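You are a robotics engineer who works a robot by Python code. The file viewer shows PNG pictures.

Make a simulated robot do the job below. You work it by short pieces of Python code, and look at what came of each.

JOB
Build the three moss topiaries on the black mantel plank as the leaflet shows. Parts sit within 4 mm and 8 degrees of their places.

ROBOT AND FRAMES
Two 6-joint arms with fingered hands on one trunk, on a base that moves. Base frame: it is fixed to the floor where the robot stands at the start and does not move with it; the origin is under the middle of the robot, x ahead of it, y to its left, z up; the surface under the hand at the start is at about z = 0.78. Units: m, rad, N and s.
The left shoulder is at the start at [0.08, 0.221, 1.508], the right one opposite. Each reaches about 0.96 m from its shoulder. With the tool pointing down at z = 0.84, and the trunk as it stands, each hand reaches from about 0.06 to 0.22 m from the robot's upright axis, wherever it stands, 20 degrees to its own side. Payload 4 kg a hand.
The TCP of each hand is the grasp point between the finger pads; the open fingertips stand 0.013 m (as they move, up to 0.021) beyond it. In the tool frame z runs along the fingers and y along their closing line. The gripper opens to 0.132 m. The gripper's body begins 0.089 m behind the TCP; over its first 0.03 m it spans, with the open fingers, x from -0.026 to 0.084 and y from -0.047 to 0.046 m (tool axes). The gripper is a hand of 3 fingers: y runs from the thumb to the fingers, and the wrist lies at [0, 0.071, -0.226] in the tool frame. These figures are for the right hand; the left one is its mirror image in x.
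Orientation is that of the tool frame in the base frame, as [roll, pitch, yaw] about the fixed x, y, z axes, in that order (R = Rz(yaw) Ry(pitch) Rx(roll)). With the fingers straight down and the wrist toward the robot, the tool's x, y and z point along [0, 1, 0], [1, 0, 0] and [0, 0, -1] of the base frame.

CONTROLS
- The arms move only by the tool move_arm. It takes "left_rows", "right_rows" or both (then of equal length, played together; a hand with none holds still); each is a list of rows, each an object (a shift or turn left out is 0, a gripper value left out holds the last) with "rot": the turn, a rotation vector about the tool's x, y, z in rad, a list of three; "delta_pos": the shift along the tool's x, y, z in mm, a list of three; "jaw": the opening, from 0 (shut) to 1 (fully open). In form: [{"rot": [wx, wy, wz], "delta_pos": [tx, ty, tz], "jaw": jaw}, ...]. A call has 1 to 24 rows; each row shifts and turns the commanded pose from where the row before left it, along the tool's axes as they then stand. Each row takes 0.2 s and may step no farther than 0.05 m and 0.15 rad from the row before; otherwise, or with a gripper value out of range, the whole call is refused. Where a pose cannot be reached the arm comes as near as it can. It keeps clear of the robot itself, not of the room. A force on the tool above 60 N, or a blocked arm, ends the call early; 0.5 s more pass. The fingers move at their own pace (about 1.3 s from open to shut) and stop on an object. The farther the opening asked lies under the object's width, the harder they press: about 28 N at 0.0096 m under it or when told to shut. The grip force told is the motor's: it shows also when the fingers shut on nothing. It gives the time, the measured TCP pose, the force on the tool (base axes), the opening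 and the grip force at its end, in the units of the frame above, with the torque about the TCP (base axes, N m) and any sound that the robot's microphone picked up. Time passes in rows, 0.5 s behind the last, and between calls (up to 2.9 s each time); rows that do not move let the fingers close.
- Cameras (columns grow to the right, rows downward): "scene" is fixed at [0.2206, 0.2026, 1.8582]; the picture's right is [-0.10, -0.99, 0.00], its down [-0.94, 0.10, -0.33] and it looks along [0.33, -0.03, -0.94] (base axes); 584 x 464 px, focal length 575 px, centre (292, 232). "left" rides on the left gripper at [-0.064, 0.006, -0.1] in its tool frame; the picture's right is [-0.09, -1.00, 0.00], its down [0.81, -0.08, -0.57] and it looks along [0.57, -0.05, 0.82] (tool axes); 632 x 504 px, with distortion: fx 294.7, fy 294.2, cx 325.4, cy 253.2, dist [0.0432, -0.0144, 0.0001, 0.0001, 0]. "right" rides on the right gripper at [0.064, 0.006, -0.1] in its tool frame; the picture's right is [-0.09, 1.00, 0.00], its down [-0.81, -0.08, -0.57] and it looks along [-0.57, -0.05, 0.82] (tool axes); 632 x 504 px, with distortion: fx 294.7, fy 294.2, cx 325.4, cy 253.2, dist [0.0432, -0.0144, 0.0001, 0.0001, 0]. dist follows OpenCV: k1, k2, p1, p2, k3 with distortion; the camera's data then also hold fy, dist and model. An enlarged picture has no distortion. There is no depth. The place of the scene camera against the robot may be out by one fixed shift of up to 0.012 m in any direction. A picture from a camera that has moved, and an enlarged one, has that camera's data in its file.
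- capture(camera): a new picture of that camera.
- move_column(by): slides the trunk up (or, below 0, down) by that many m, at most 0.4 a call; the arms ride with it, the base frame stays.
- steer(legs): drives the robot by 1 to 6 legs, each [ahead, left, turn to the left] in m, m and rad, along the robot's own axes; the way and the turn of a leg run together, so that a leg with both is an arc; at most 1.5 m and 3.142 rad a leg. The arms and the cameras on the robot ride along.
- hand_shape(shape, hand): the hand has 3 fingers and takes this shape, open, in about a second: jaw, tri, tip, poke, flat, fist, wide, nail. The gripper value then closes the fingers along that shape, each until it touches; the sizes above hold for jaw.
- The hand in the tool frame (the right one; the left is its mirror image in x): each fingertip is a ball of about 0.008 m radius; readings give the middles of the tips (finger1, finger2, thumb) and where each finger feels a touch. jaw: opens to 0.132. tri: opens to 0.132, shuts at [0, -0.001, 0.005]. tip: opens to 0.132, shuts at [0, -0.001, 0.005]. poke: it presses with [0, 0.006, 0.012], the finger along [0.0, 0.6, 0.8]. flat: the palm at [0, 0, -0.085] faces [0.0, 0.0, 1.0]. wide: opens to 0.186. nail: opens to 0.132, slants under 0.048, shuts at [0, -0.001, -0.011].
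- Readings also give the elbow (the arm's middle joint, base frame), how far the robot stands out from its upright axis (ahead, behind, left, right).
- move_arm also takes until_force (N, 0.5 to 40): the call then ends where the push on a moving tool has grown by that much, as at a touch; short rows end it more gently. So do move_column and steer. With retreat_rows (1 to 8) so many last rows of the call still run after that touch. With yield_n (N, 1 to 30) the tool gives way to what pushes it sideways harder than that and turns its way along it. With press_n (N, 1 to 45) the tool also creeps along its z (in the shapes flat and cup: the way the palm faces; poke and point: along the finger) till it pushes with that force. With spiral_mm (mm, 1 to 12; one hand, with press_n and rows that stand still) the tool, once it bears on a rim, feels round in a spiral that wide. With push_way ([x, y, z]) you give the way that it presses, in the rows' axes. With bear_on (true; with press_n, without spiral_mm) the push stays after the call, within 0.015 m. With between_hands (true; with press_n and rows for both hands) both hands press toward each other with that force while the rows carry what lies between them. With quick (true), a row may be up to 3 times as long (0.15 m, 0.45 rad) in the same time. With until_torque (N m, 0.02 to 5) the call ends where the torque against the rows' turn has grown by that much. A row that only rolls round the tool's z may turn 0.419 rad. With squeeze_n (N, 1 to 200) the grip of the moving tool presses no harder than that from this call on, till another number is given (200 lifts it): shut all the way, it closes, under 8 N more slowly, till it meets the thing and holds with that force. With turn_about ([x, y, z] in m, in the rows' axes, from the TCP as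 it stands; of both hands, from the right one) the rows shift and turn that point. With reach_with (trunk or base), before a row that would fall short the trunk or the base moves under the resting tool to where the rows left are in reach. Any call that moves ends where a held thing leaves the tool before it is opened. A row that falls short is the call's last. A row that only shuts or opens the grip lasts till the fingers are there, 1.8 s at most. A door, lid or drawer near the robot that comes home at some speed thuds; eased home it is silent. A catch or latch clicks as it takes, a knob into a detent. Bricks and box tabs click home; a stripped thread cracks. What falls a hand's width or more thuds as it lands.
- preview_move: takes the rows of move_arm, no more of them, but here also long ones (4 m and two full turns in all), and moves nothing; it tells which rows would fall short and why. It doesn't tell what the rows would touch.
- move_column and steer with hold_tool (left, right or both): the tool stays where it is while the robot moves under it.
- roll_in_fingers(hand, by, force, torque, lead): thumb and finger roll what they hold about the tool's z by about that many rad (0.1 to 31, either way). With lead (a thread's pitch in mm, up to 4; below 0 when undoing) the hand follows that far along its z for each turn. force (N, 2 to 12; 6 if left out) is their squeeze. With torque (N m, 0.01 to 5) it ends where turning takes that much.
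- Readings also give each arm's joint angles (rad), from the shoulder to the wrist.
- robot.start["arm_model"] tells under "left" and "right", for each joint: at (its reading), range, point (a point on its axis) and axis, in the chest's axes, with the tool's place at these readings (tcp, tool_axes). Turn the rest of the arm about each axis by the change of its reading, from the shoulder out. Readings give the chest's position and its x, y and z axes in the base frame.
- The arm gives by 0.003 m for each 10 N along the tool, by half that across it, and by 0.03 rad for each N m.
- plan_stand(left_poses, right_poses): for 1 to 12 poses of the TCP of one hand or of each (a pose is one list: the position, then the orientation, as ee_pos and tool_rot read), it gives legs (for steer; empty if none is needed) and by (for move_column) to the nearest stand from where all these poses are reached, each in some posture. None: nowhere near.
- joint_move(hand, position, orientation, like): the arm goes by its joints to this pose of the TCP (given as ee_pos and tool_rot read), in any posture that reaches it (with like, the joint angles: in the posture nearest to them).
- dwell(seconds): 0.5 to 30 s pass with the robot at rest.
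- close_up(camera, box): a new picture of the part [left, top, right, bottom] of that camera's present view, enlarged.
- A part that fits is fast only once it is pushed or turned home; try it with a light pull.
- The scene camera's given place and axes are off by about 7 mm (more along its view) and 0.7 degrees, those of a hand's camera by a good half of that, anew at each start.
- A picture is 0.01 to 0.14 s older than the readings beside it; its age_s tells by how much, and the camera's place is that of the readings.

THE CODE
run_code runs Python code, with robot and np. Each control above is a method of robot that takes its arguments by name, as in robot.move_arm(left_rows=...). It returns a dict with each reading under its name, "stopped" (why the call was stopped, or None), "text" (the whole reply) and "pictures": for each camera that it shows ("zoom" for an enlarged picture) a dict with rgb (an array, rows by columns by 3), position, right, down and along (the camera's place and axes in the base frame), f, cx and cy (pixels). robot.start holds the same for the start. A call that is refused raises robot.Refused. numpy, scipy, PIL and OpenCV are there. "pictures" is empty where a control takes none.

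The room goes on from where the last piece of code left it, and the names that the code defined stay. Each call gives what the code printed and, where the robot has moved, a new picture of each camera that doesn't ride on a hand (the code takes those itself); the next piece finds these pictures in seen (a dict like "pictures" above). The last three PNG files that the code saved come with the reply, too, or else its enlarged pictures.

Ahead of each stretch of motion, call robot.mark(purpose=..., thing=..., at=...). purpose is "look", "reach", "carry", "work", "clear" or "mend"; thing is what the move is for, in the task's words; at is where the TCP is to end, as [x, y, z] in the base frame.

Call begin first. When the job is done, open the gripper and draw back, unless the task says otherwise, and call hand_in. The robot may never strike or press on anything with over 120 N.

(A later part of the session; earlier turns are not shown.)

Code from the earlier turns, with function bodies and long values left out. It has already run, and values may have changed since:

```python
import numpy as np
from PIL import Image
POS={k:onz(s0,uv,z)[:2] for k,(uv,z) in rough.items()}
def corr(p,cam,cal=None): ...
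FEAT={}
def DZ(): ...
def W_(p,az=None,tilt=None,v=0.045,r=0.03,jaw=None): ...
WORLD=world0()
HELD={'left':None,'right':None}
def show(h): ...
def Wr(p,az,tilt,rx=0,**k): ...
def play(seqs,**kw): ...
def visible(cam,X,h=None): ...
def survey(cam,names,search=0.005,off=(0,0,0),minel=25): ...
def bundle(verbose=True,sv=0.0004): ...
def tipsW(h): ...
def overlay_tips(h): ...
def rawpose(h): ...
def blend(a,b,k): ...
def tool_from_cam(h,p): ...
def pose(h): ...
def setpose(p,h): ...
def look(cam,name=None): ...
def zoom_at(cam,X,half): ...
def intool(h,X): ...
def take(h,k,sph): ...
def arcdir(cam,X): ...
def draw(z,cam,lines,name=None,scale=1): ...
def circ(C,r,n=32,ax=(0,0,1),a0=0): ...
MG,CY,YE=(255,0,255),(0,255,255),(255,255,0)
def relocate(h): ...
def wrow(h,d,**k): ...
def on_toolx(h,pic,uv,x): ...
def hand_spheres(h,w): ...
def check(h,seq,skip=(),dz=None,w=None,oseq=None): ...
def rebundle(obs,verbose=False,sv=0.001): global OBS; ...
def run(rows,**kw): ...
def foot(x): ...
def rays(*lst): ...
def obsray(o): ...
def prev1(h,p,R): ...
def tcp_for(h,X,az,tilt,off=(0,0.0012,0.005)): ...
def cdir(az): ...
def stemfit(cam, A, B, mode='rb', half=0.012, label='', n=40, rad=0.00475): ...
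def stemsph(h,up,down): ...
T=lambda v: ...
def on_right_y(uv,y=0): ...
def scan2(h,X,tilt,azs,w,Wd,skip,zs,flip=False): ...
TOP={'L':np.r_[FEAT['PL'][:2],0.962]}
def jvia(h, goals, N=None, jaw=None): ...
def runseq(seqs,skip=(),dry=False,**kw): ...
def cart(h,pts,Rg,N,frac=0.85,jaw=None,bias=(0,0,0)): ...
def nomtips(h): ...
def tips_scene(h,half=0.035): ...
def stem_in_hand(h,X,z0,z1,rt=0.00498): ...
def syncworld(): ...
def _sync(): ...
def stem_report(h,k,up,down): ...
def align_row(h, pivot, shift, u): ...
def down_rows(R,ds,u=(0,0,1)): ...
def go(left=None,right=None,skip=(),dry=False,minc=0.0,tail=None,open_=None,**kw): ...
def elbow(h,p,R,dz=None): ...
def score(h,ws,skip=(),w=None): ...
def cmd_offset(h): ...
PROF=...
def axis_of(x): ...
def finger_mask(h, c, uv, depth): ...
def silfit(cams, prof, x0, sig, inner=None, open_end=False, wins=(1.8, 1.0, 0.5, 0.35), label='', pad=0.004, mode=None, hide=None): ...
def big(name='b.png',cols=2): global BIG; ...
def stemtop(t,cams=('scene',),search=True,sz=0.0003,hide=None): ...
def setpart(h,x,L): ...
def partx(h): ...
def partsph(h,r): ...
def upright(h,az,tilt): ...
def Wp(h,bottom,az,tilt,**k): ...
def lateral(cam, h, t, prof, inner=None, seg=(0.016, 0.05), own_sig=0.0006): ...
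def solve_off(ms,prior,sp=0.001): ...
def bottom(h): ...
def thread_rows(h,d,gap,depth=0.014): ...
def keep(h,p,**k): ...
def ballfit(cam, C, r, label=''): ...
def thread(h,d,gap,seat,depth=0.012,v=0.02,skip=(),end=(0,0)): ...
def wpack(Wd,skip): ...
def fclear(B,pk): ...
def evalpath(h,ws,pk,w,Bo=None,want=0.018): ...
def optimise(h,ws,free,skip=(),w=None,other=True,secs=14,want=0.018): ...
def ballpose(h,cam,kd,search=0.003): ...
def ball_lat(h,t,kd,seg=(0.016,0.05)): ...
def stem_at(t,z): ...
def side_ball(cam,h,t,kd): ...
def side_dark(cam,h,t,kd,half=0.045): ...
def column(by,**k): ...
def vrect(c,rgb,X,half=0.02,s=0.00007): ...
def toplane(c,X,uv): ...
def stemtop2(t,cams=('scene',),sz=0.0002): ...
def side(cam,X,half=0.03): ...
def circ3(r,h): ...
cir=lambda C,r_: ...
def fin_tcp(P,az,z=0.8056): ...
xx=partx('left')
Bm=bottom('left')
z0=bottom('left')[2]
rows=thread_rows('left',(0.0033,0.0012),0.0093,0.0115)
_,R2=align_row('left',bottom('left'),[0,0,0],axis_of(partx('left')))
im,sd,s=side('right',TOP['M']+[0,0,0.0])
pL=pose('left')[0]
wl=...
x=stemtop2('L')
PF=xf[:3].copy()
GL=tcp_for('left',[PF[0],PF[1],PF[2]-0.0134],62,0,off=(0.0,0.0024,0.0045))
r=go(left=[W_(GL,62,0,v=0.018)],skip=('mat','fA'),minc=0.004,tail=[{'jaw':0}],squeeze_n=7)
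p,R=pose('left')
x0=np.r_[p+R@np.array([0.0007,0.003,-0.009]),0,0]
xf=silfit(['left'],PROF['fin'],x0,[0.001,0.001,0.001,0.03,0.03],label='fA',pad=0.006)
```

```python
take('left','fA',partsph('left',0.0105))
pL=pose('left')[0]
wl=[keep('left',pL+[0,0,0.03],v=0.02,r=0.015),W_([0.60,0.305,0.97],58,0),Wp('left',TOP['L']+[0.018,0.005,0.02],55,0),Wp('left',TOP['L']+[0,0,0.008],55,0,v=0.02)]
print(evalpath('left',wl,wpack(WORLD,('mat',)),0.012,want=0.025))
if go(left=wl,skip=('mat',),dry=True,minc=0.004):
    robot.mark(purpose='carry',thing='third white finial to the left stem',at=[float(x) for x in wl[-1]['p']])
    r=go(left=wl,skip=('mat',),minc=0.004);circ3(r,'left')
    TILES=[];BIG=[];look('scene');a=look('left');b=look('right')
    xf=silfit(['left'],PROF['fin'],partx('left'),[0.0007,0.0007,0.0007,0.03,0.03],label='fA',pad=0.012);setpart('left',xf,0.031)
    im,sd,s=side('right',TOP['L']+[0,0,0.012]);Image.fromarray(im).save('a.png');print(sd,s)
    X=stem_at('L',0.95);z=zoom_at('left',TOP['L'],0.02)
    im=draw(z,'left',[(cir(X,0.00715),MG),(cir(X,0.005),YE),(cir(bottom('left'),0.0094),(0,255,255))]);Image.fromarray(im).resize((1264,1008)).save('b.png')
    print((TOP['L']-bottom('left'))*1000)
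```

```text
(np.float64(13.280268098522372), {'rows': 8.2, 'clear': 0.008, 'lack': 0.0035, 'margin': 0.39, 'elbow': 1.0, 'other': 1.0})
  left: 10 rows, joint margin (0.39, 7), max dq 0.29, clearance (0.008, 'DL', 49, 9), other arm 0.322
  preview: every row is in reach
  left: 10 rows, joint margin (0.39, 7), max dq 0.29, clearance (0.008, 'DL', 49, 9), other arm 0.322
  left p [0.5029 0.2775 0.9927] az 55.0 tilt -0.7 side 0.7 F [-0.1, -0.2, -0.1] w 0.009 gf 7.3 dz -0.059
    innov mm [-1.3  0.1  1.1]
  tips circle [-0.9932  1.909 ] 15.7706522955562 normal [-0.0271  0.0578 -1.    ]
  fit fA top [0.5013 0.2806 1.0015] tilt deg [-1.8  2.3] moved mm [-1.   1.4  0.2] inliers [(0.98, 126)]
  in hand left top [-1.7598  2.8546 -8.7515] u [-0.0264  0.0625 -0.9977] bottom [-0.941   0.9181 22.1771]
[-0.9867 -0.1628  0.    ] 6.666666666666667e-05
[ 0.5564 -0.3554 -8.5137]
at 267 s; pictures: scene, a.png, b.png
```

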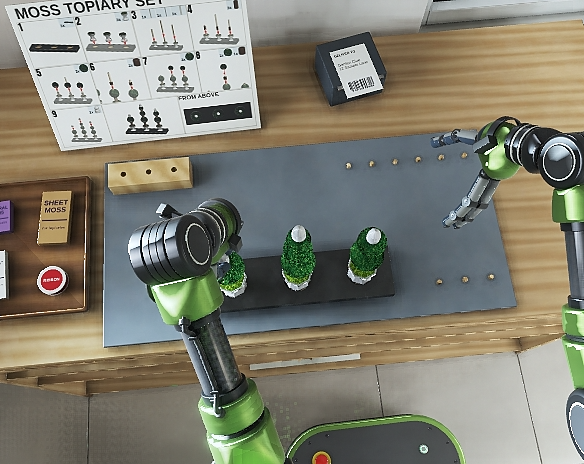

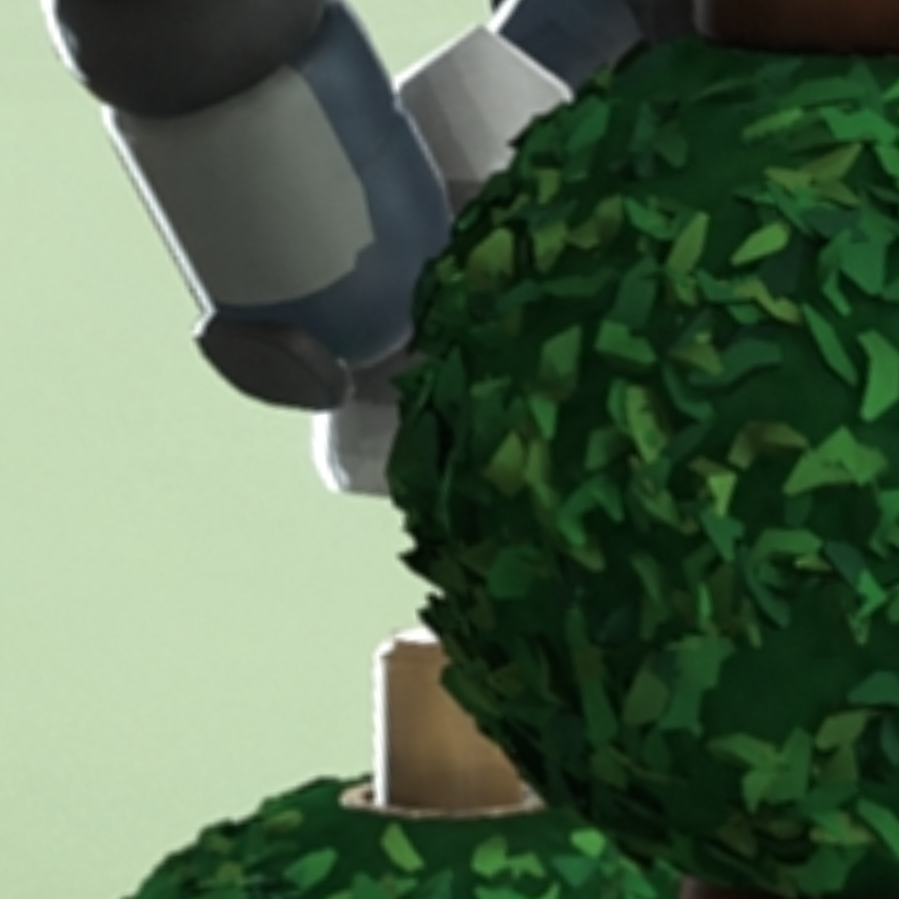

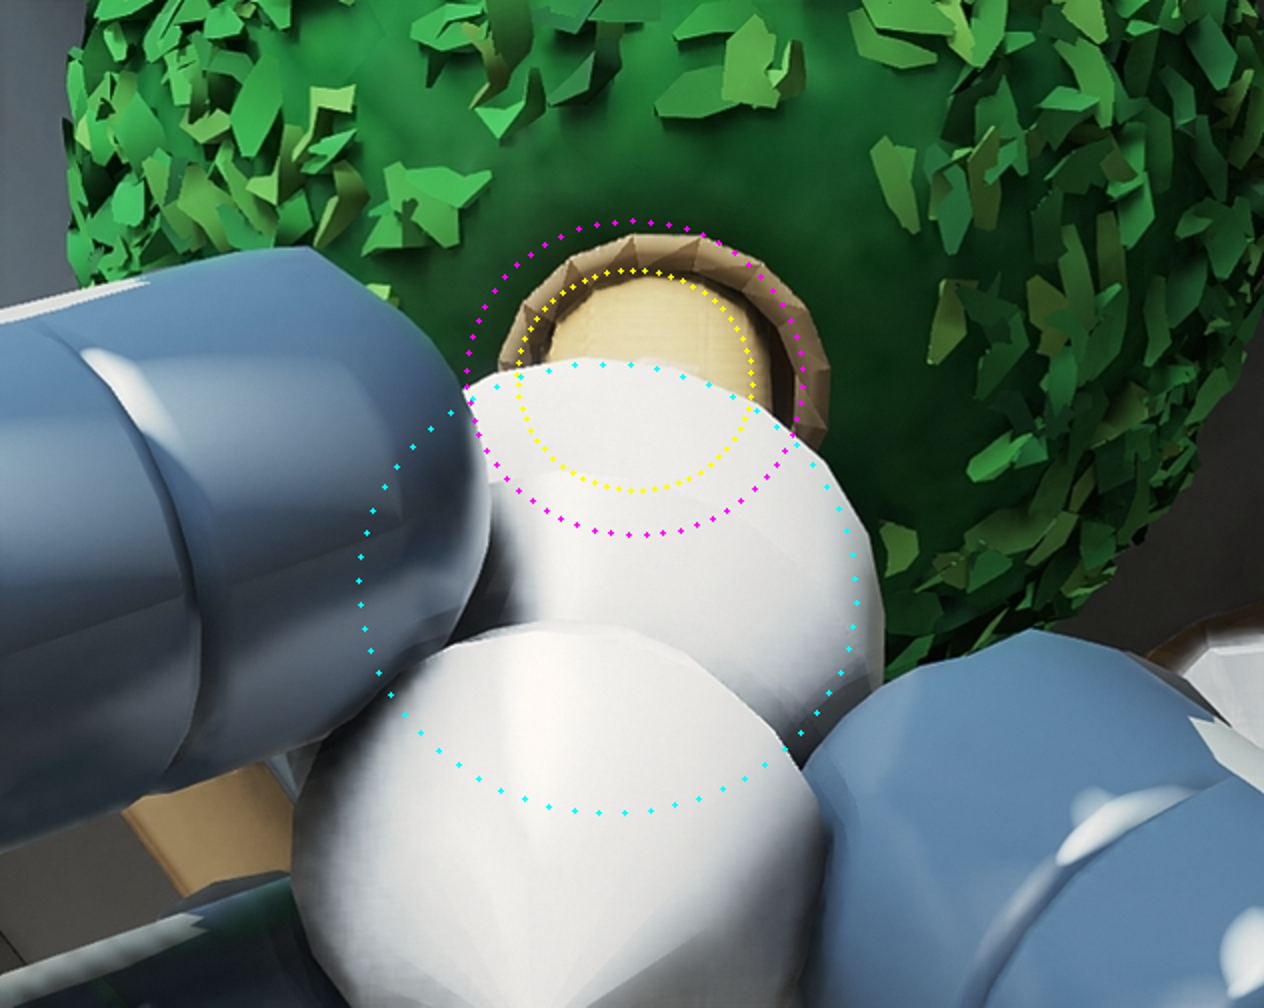

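```python
robot.mark(purpose='carry',thing='third white finial onto the left stem',at=[0.5045,0.2755,0.971])
z0=bottom('left')[2]
rows=thread_rows('left',(0.0013,-0.0011),0.0098,0.0115);_,R2=align_row('left',bottom('left'),[0,0,0],axis_of(partx('left')))
r=run({'left':rows+down_rows(R2,[0.8,0.8,0.8])},until_force=3.5);show('left');print(r['stopped'],bottom('left'),'went',z0-bottom('left')[2])
TILES=[];BIG=[];look('scene');a=look('left');b=look('right')
im,sd,s=side('right',TOP['L']+[0,0,0.0]);Image.fromarray(im).save('a.png');circ3(r,'left')
```

```text
> stopped in row 8 (left hand): the force on the tool changed by as much as was asked; the commanded pose now lies on the row's line, as far along as the tool got
  left p [0.5046 0.2757 0.9732] az 54.9 tilt -1.6 side 3.6 F [-0.5, 0.2, 1.2] w 0.0087 gf 6.7 dz -0.059
stopped in row 8 (left hand): the force on the tool changed by as much as was asked; the commanded pose now lies on the row's line, as far along as the tool got [0.5036 0.2783 0.9512] went 0.01929439050791315
  tips circle [-0.9932  1.909 ] 15.7706522955562 normal [-0.0271  0.0578 -1.    ]
at 269 s; pictures: scene, a.png
```

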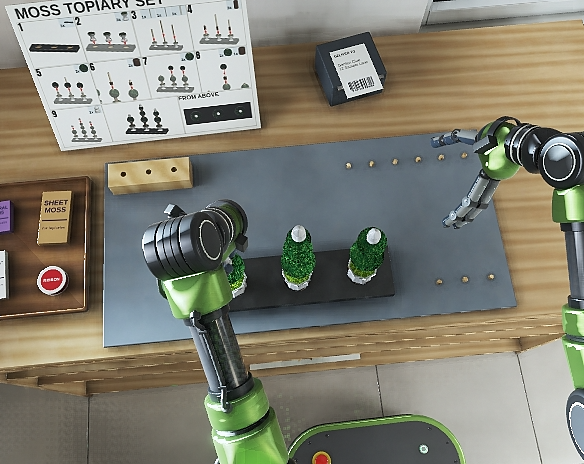

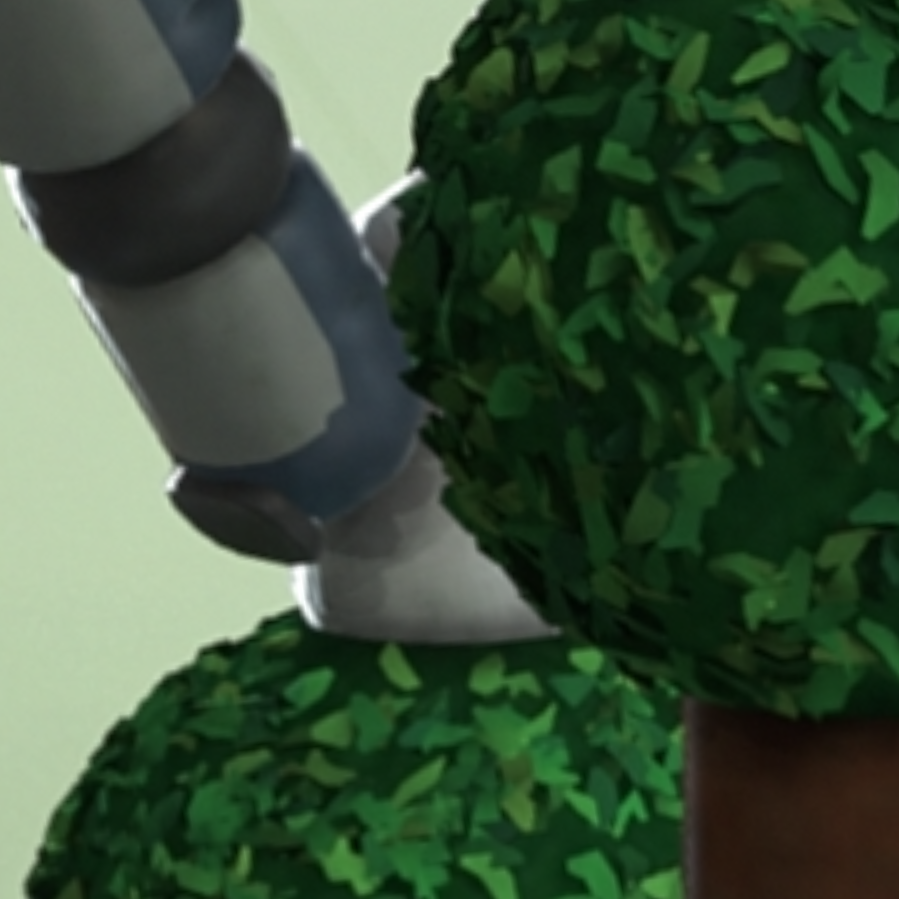

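```python
HELD['left']=None;WORLD['FL']=[(*TOP['L'][:2],0.0105,0.95,0.981)]
pL=pose('left')[0]
wl=[keep('left',pL+cdir(55)*0.035+[0,0,0.015],v=0.025,r=0.02),W_([0.55,0.345,1.01],55,8),W_([0.60,0.41,1.02],55,25,v=0.035,jaw=0.13)]
if go(left=wl,open_=0.04,skip=('mat',),dry=True,minc=0.004):
    robot.mark(purpose='clear',thing='finished topiaries',at=[0.60,0.41,1.02])
    r=go(left=wl,open_=0.04,skip=('mat',),minc=0.004)
    look('scene');a=look('left');b=look('right');Image.fromarray(np.hstack([a['rgb'],b['rgb']])).save('b.png')
    z=robot.close_up(camera='scene',box=[190,185,410,325])['pictures']['zoom']['rgb'];Image.fromarray(z).resize((1320,840)).save('a.png')
```

```text
left: 7 rows, joint margin (0.22, 5), max dq 0.22, clearance (0.0069, 'FL', 0, 0), other arm 0.325
  preview: every row is in reach
  left: 7 rows, joint margin (0.22, 5), max dq 0.22, clearance (0.0069, 'FL', 0, 0), other arm 0.325
  left p [0.6001 0.4098 1.0197] az 55.0 tilt 25.0 side -0.0 F [0.2, -0.4, 0.9] w 0.1316 gf 0.1 dz -0.059
    innov mm [ 0.3 -1.2 -1.6]
at 273 s; pictures: scene, b.png, a.png
```

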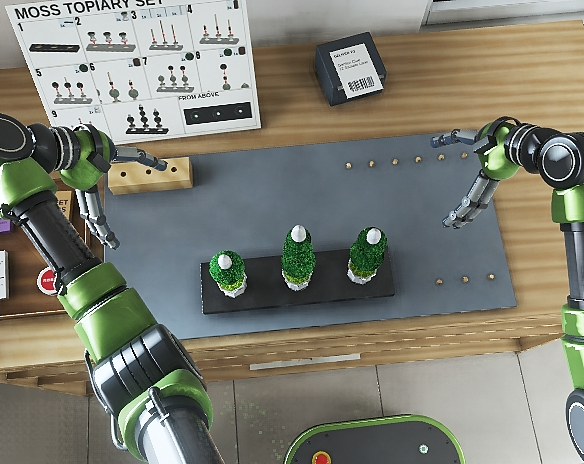

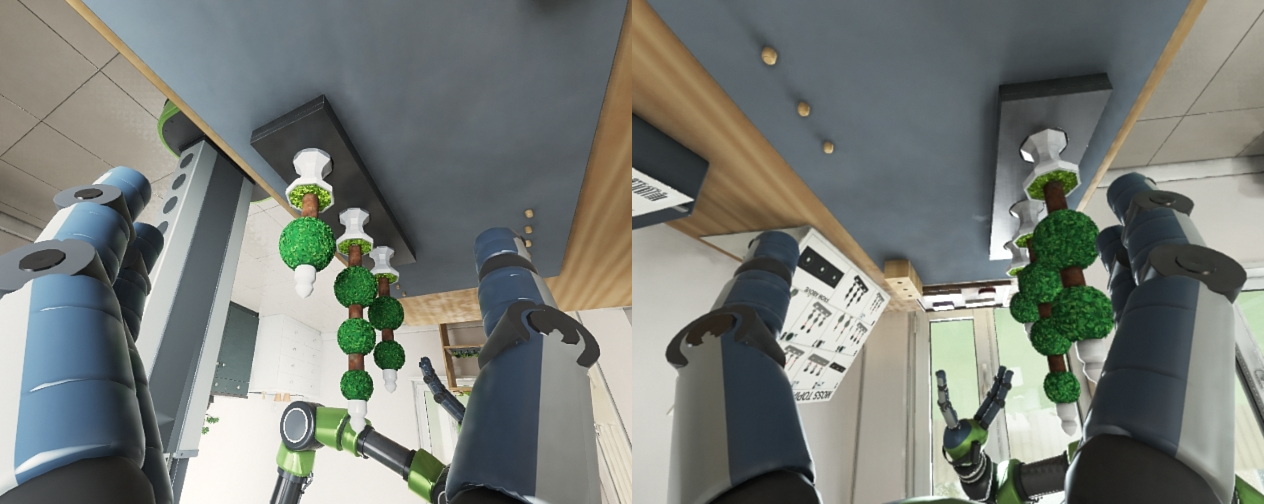

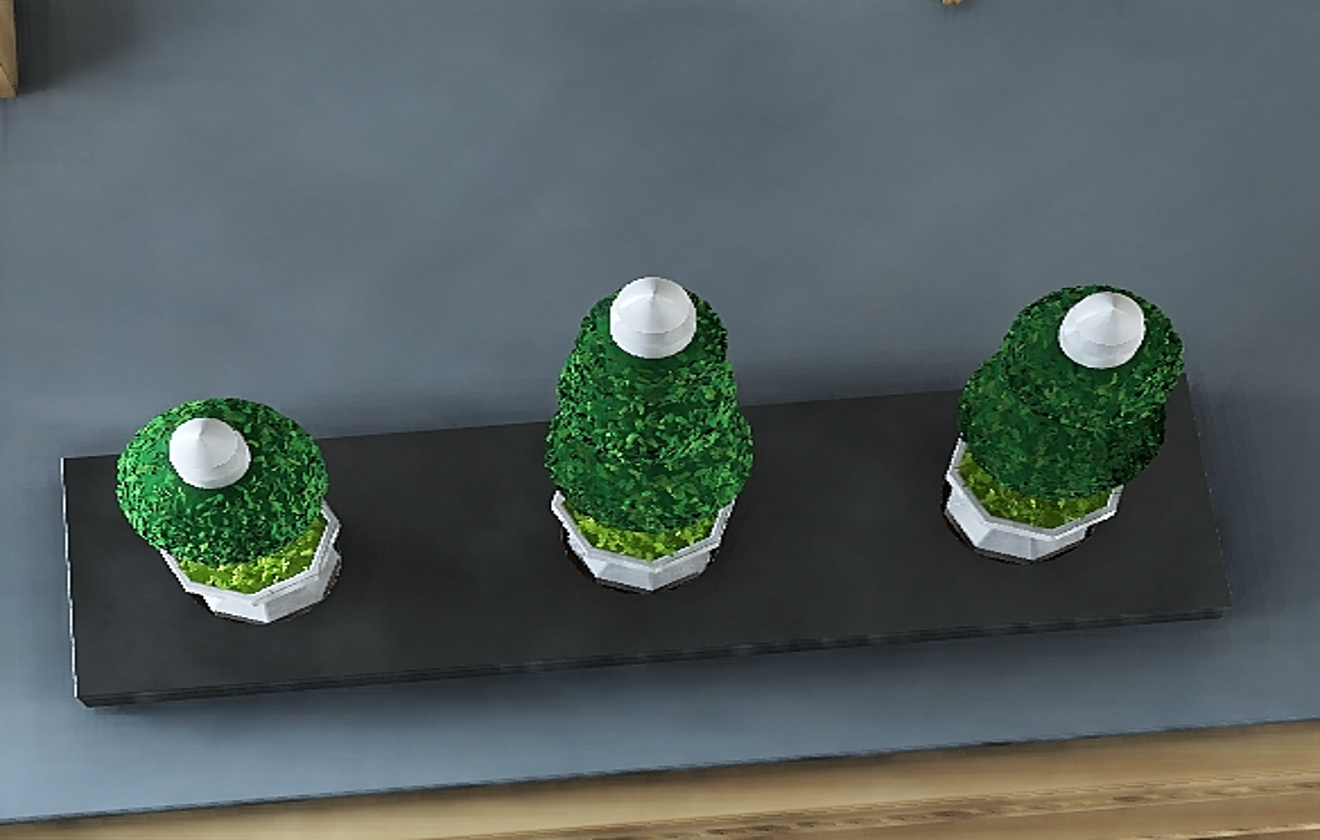

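```python
BIG=[]
for t,zt in(('L',0.9813),('M',1.0897),('R',1.040)):
    x=silfit(['scene'],PROF['fin'],[*TOP[t][:2],zt,0,0],[0.002,0.002,0.0003,0.02,0.02],label=t,pad=0.006)
    rc=FEAT['rec'+t];off=(x[:3]-rc)[:2]*1000;print(t,'finial tip off the recess axis mm',np.round(off,1),'lean deg %.2f'%np.degrees(np.linalg.norm(off)/1000/(zt-0.81)))
ims=[]
for t in 'LMR':
    X=np.r_[FEAT['P'+t][:2],0.945];z=zoom_at('left',X,0.16);im,_=vrect(corr(z,'left'),z['rgb'],X,0.155,0.00032);n=im.shape[1];ims.append(im[:,n//2-190:n//2+190])
Image.fromarray(np.hstack(ims)).save('a.png')
s0=robot.start['pictures']['scene']['rgb'];s1=look('scene')['rgb'];Image.fromarray(np.hstack([s0,s1])).save('b.png')
z=robot.close_up(camera='scene',box=[115,95,180,145])['pictures']['zoom']['rgb'];Image.fromarray(z).save('c.png')
```

```text
fit L top [0.5031 0.2784 0.9814] tilt deg [0.5 0.4] moved mm [ 0.3 -0.6  0.1] inliers [(0.99, 176)]
L finial tip off the recess axis mm [ 0.3 -1.2] lean deg 0.42
  fit M top [0.5003 0.1575 1.0898] tilt deg [ 0.4 -0.1] moved mm [ 0.2 -1.3  0.1] inliers [(1.0, 158)]
M finial tip off the recess axis mm [-0.8 -2. ] lean deg 0.43
  fit R top [0.5001 0.0404 1.0401] tilt deg [ 0.7 -0.4] moved mm [-0.6  0.3  0.1] inliers [(0.97, 182)]
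R finial tip off the recess axis mm [0.6 0.8] lean deg 0.25
at 273 s; pictures: a.png, b.png, c.png
```

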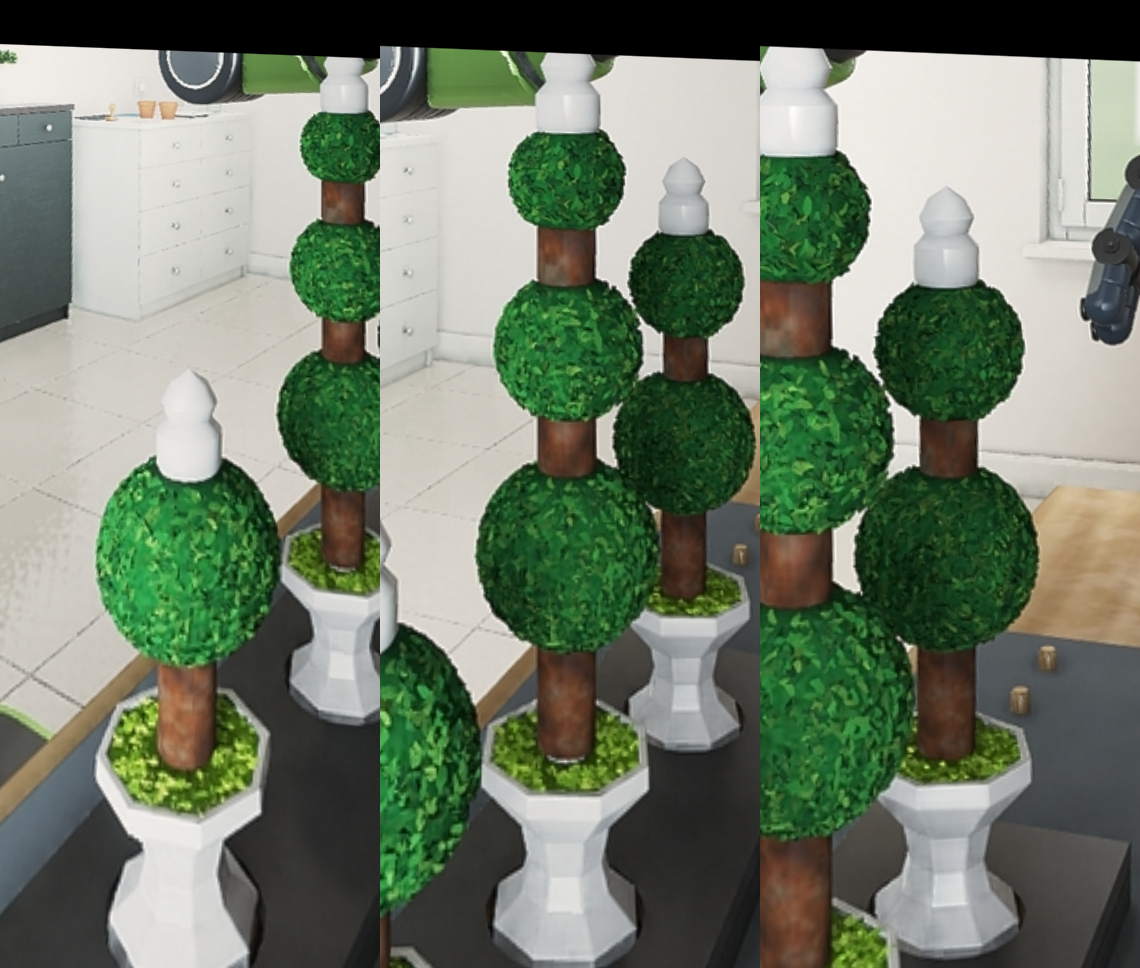

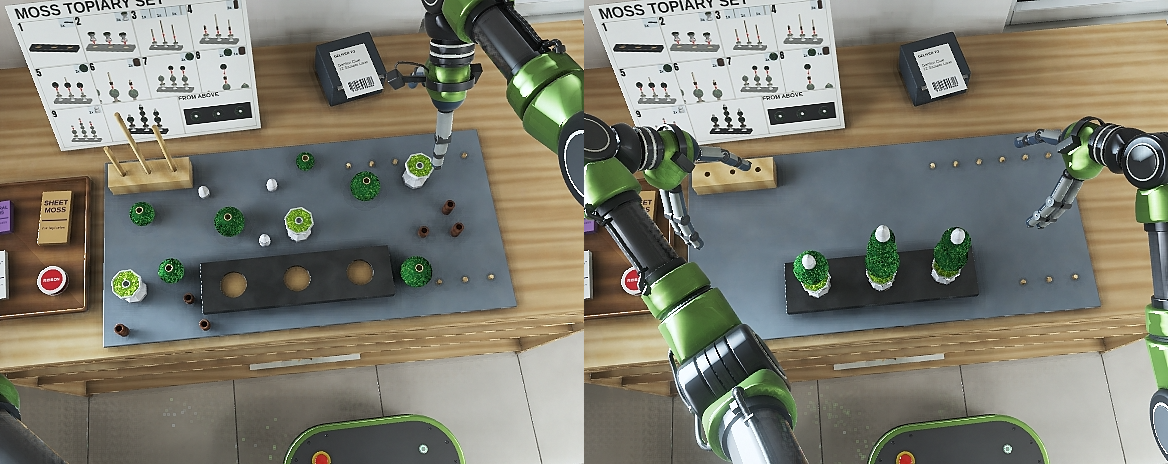

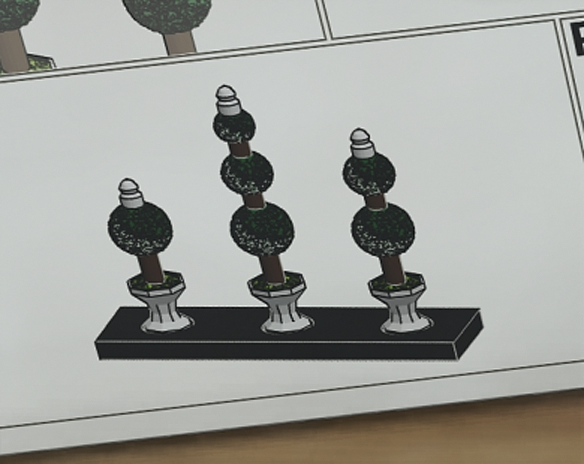

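Request:
hand_in()

```text
Handed in.
```

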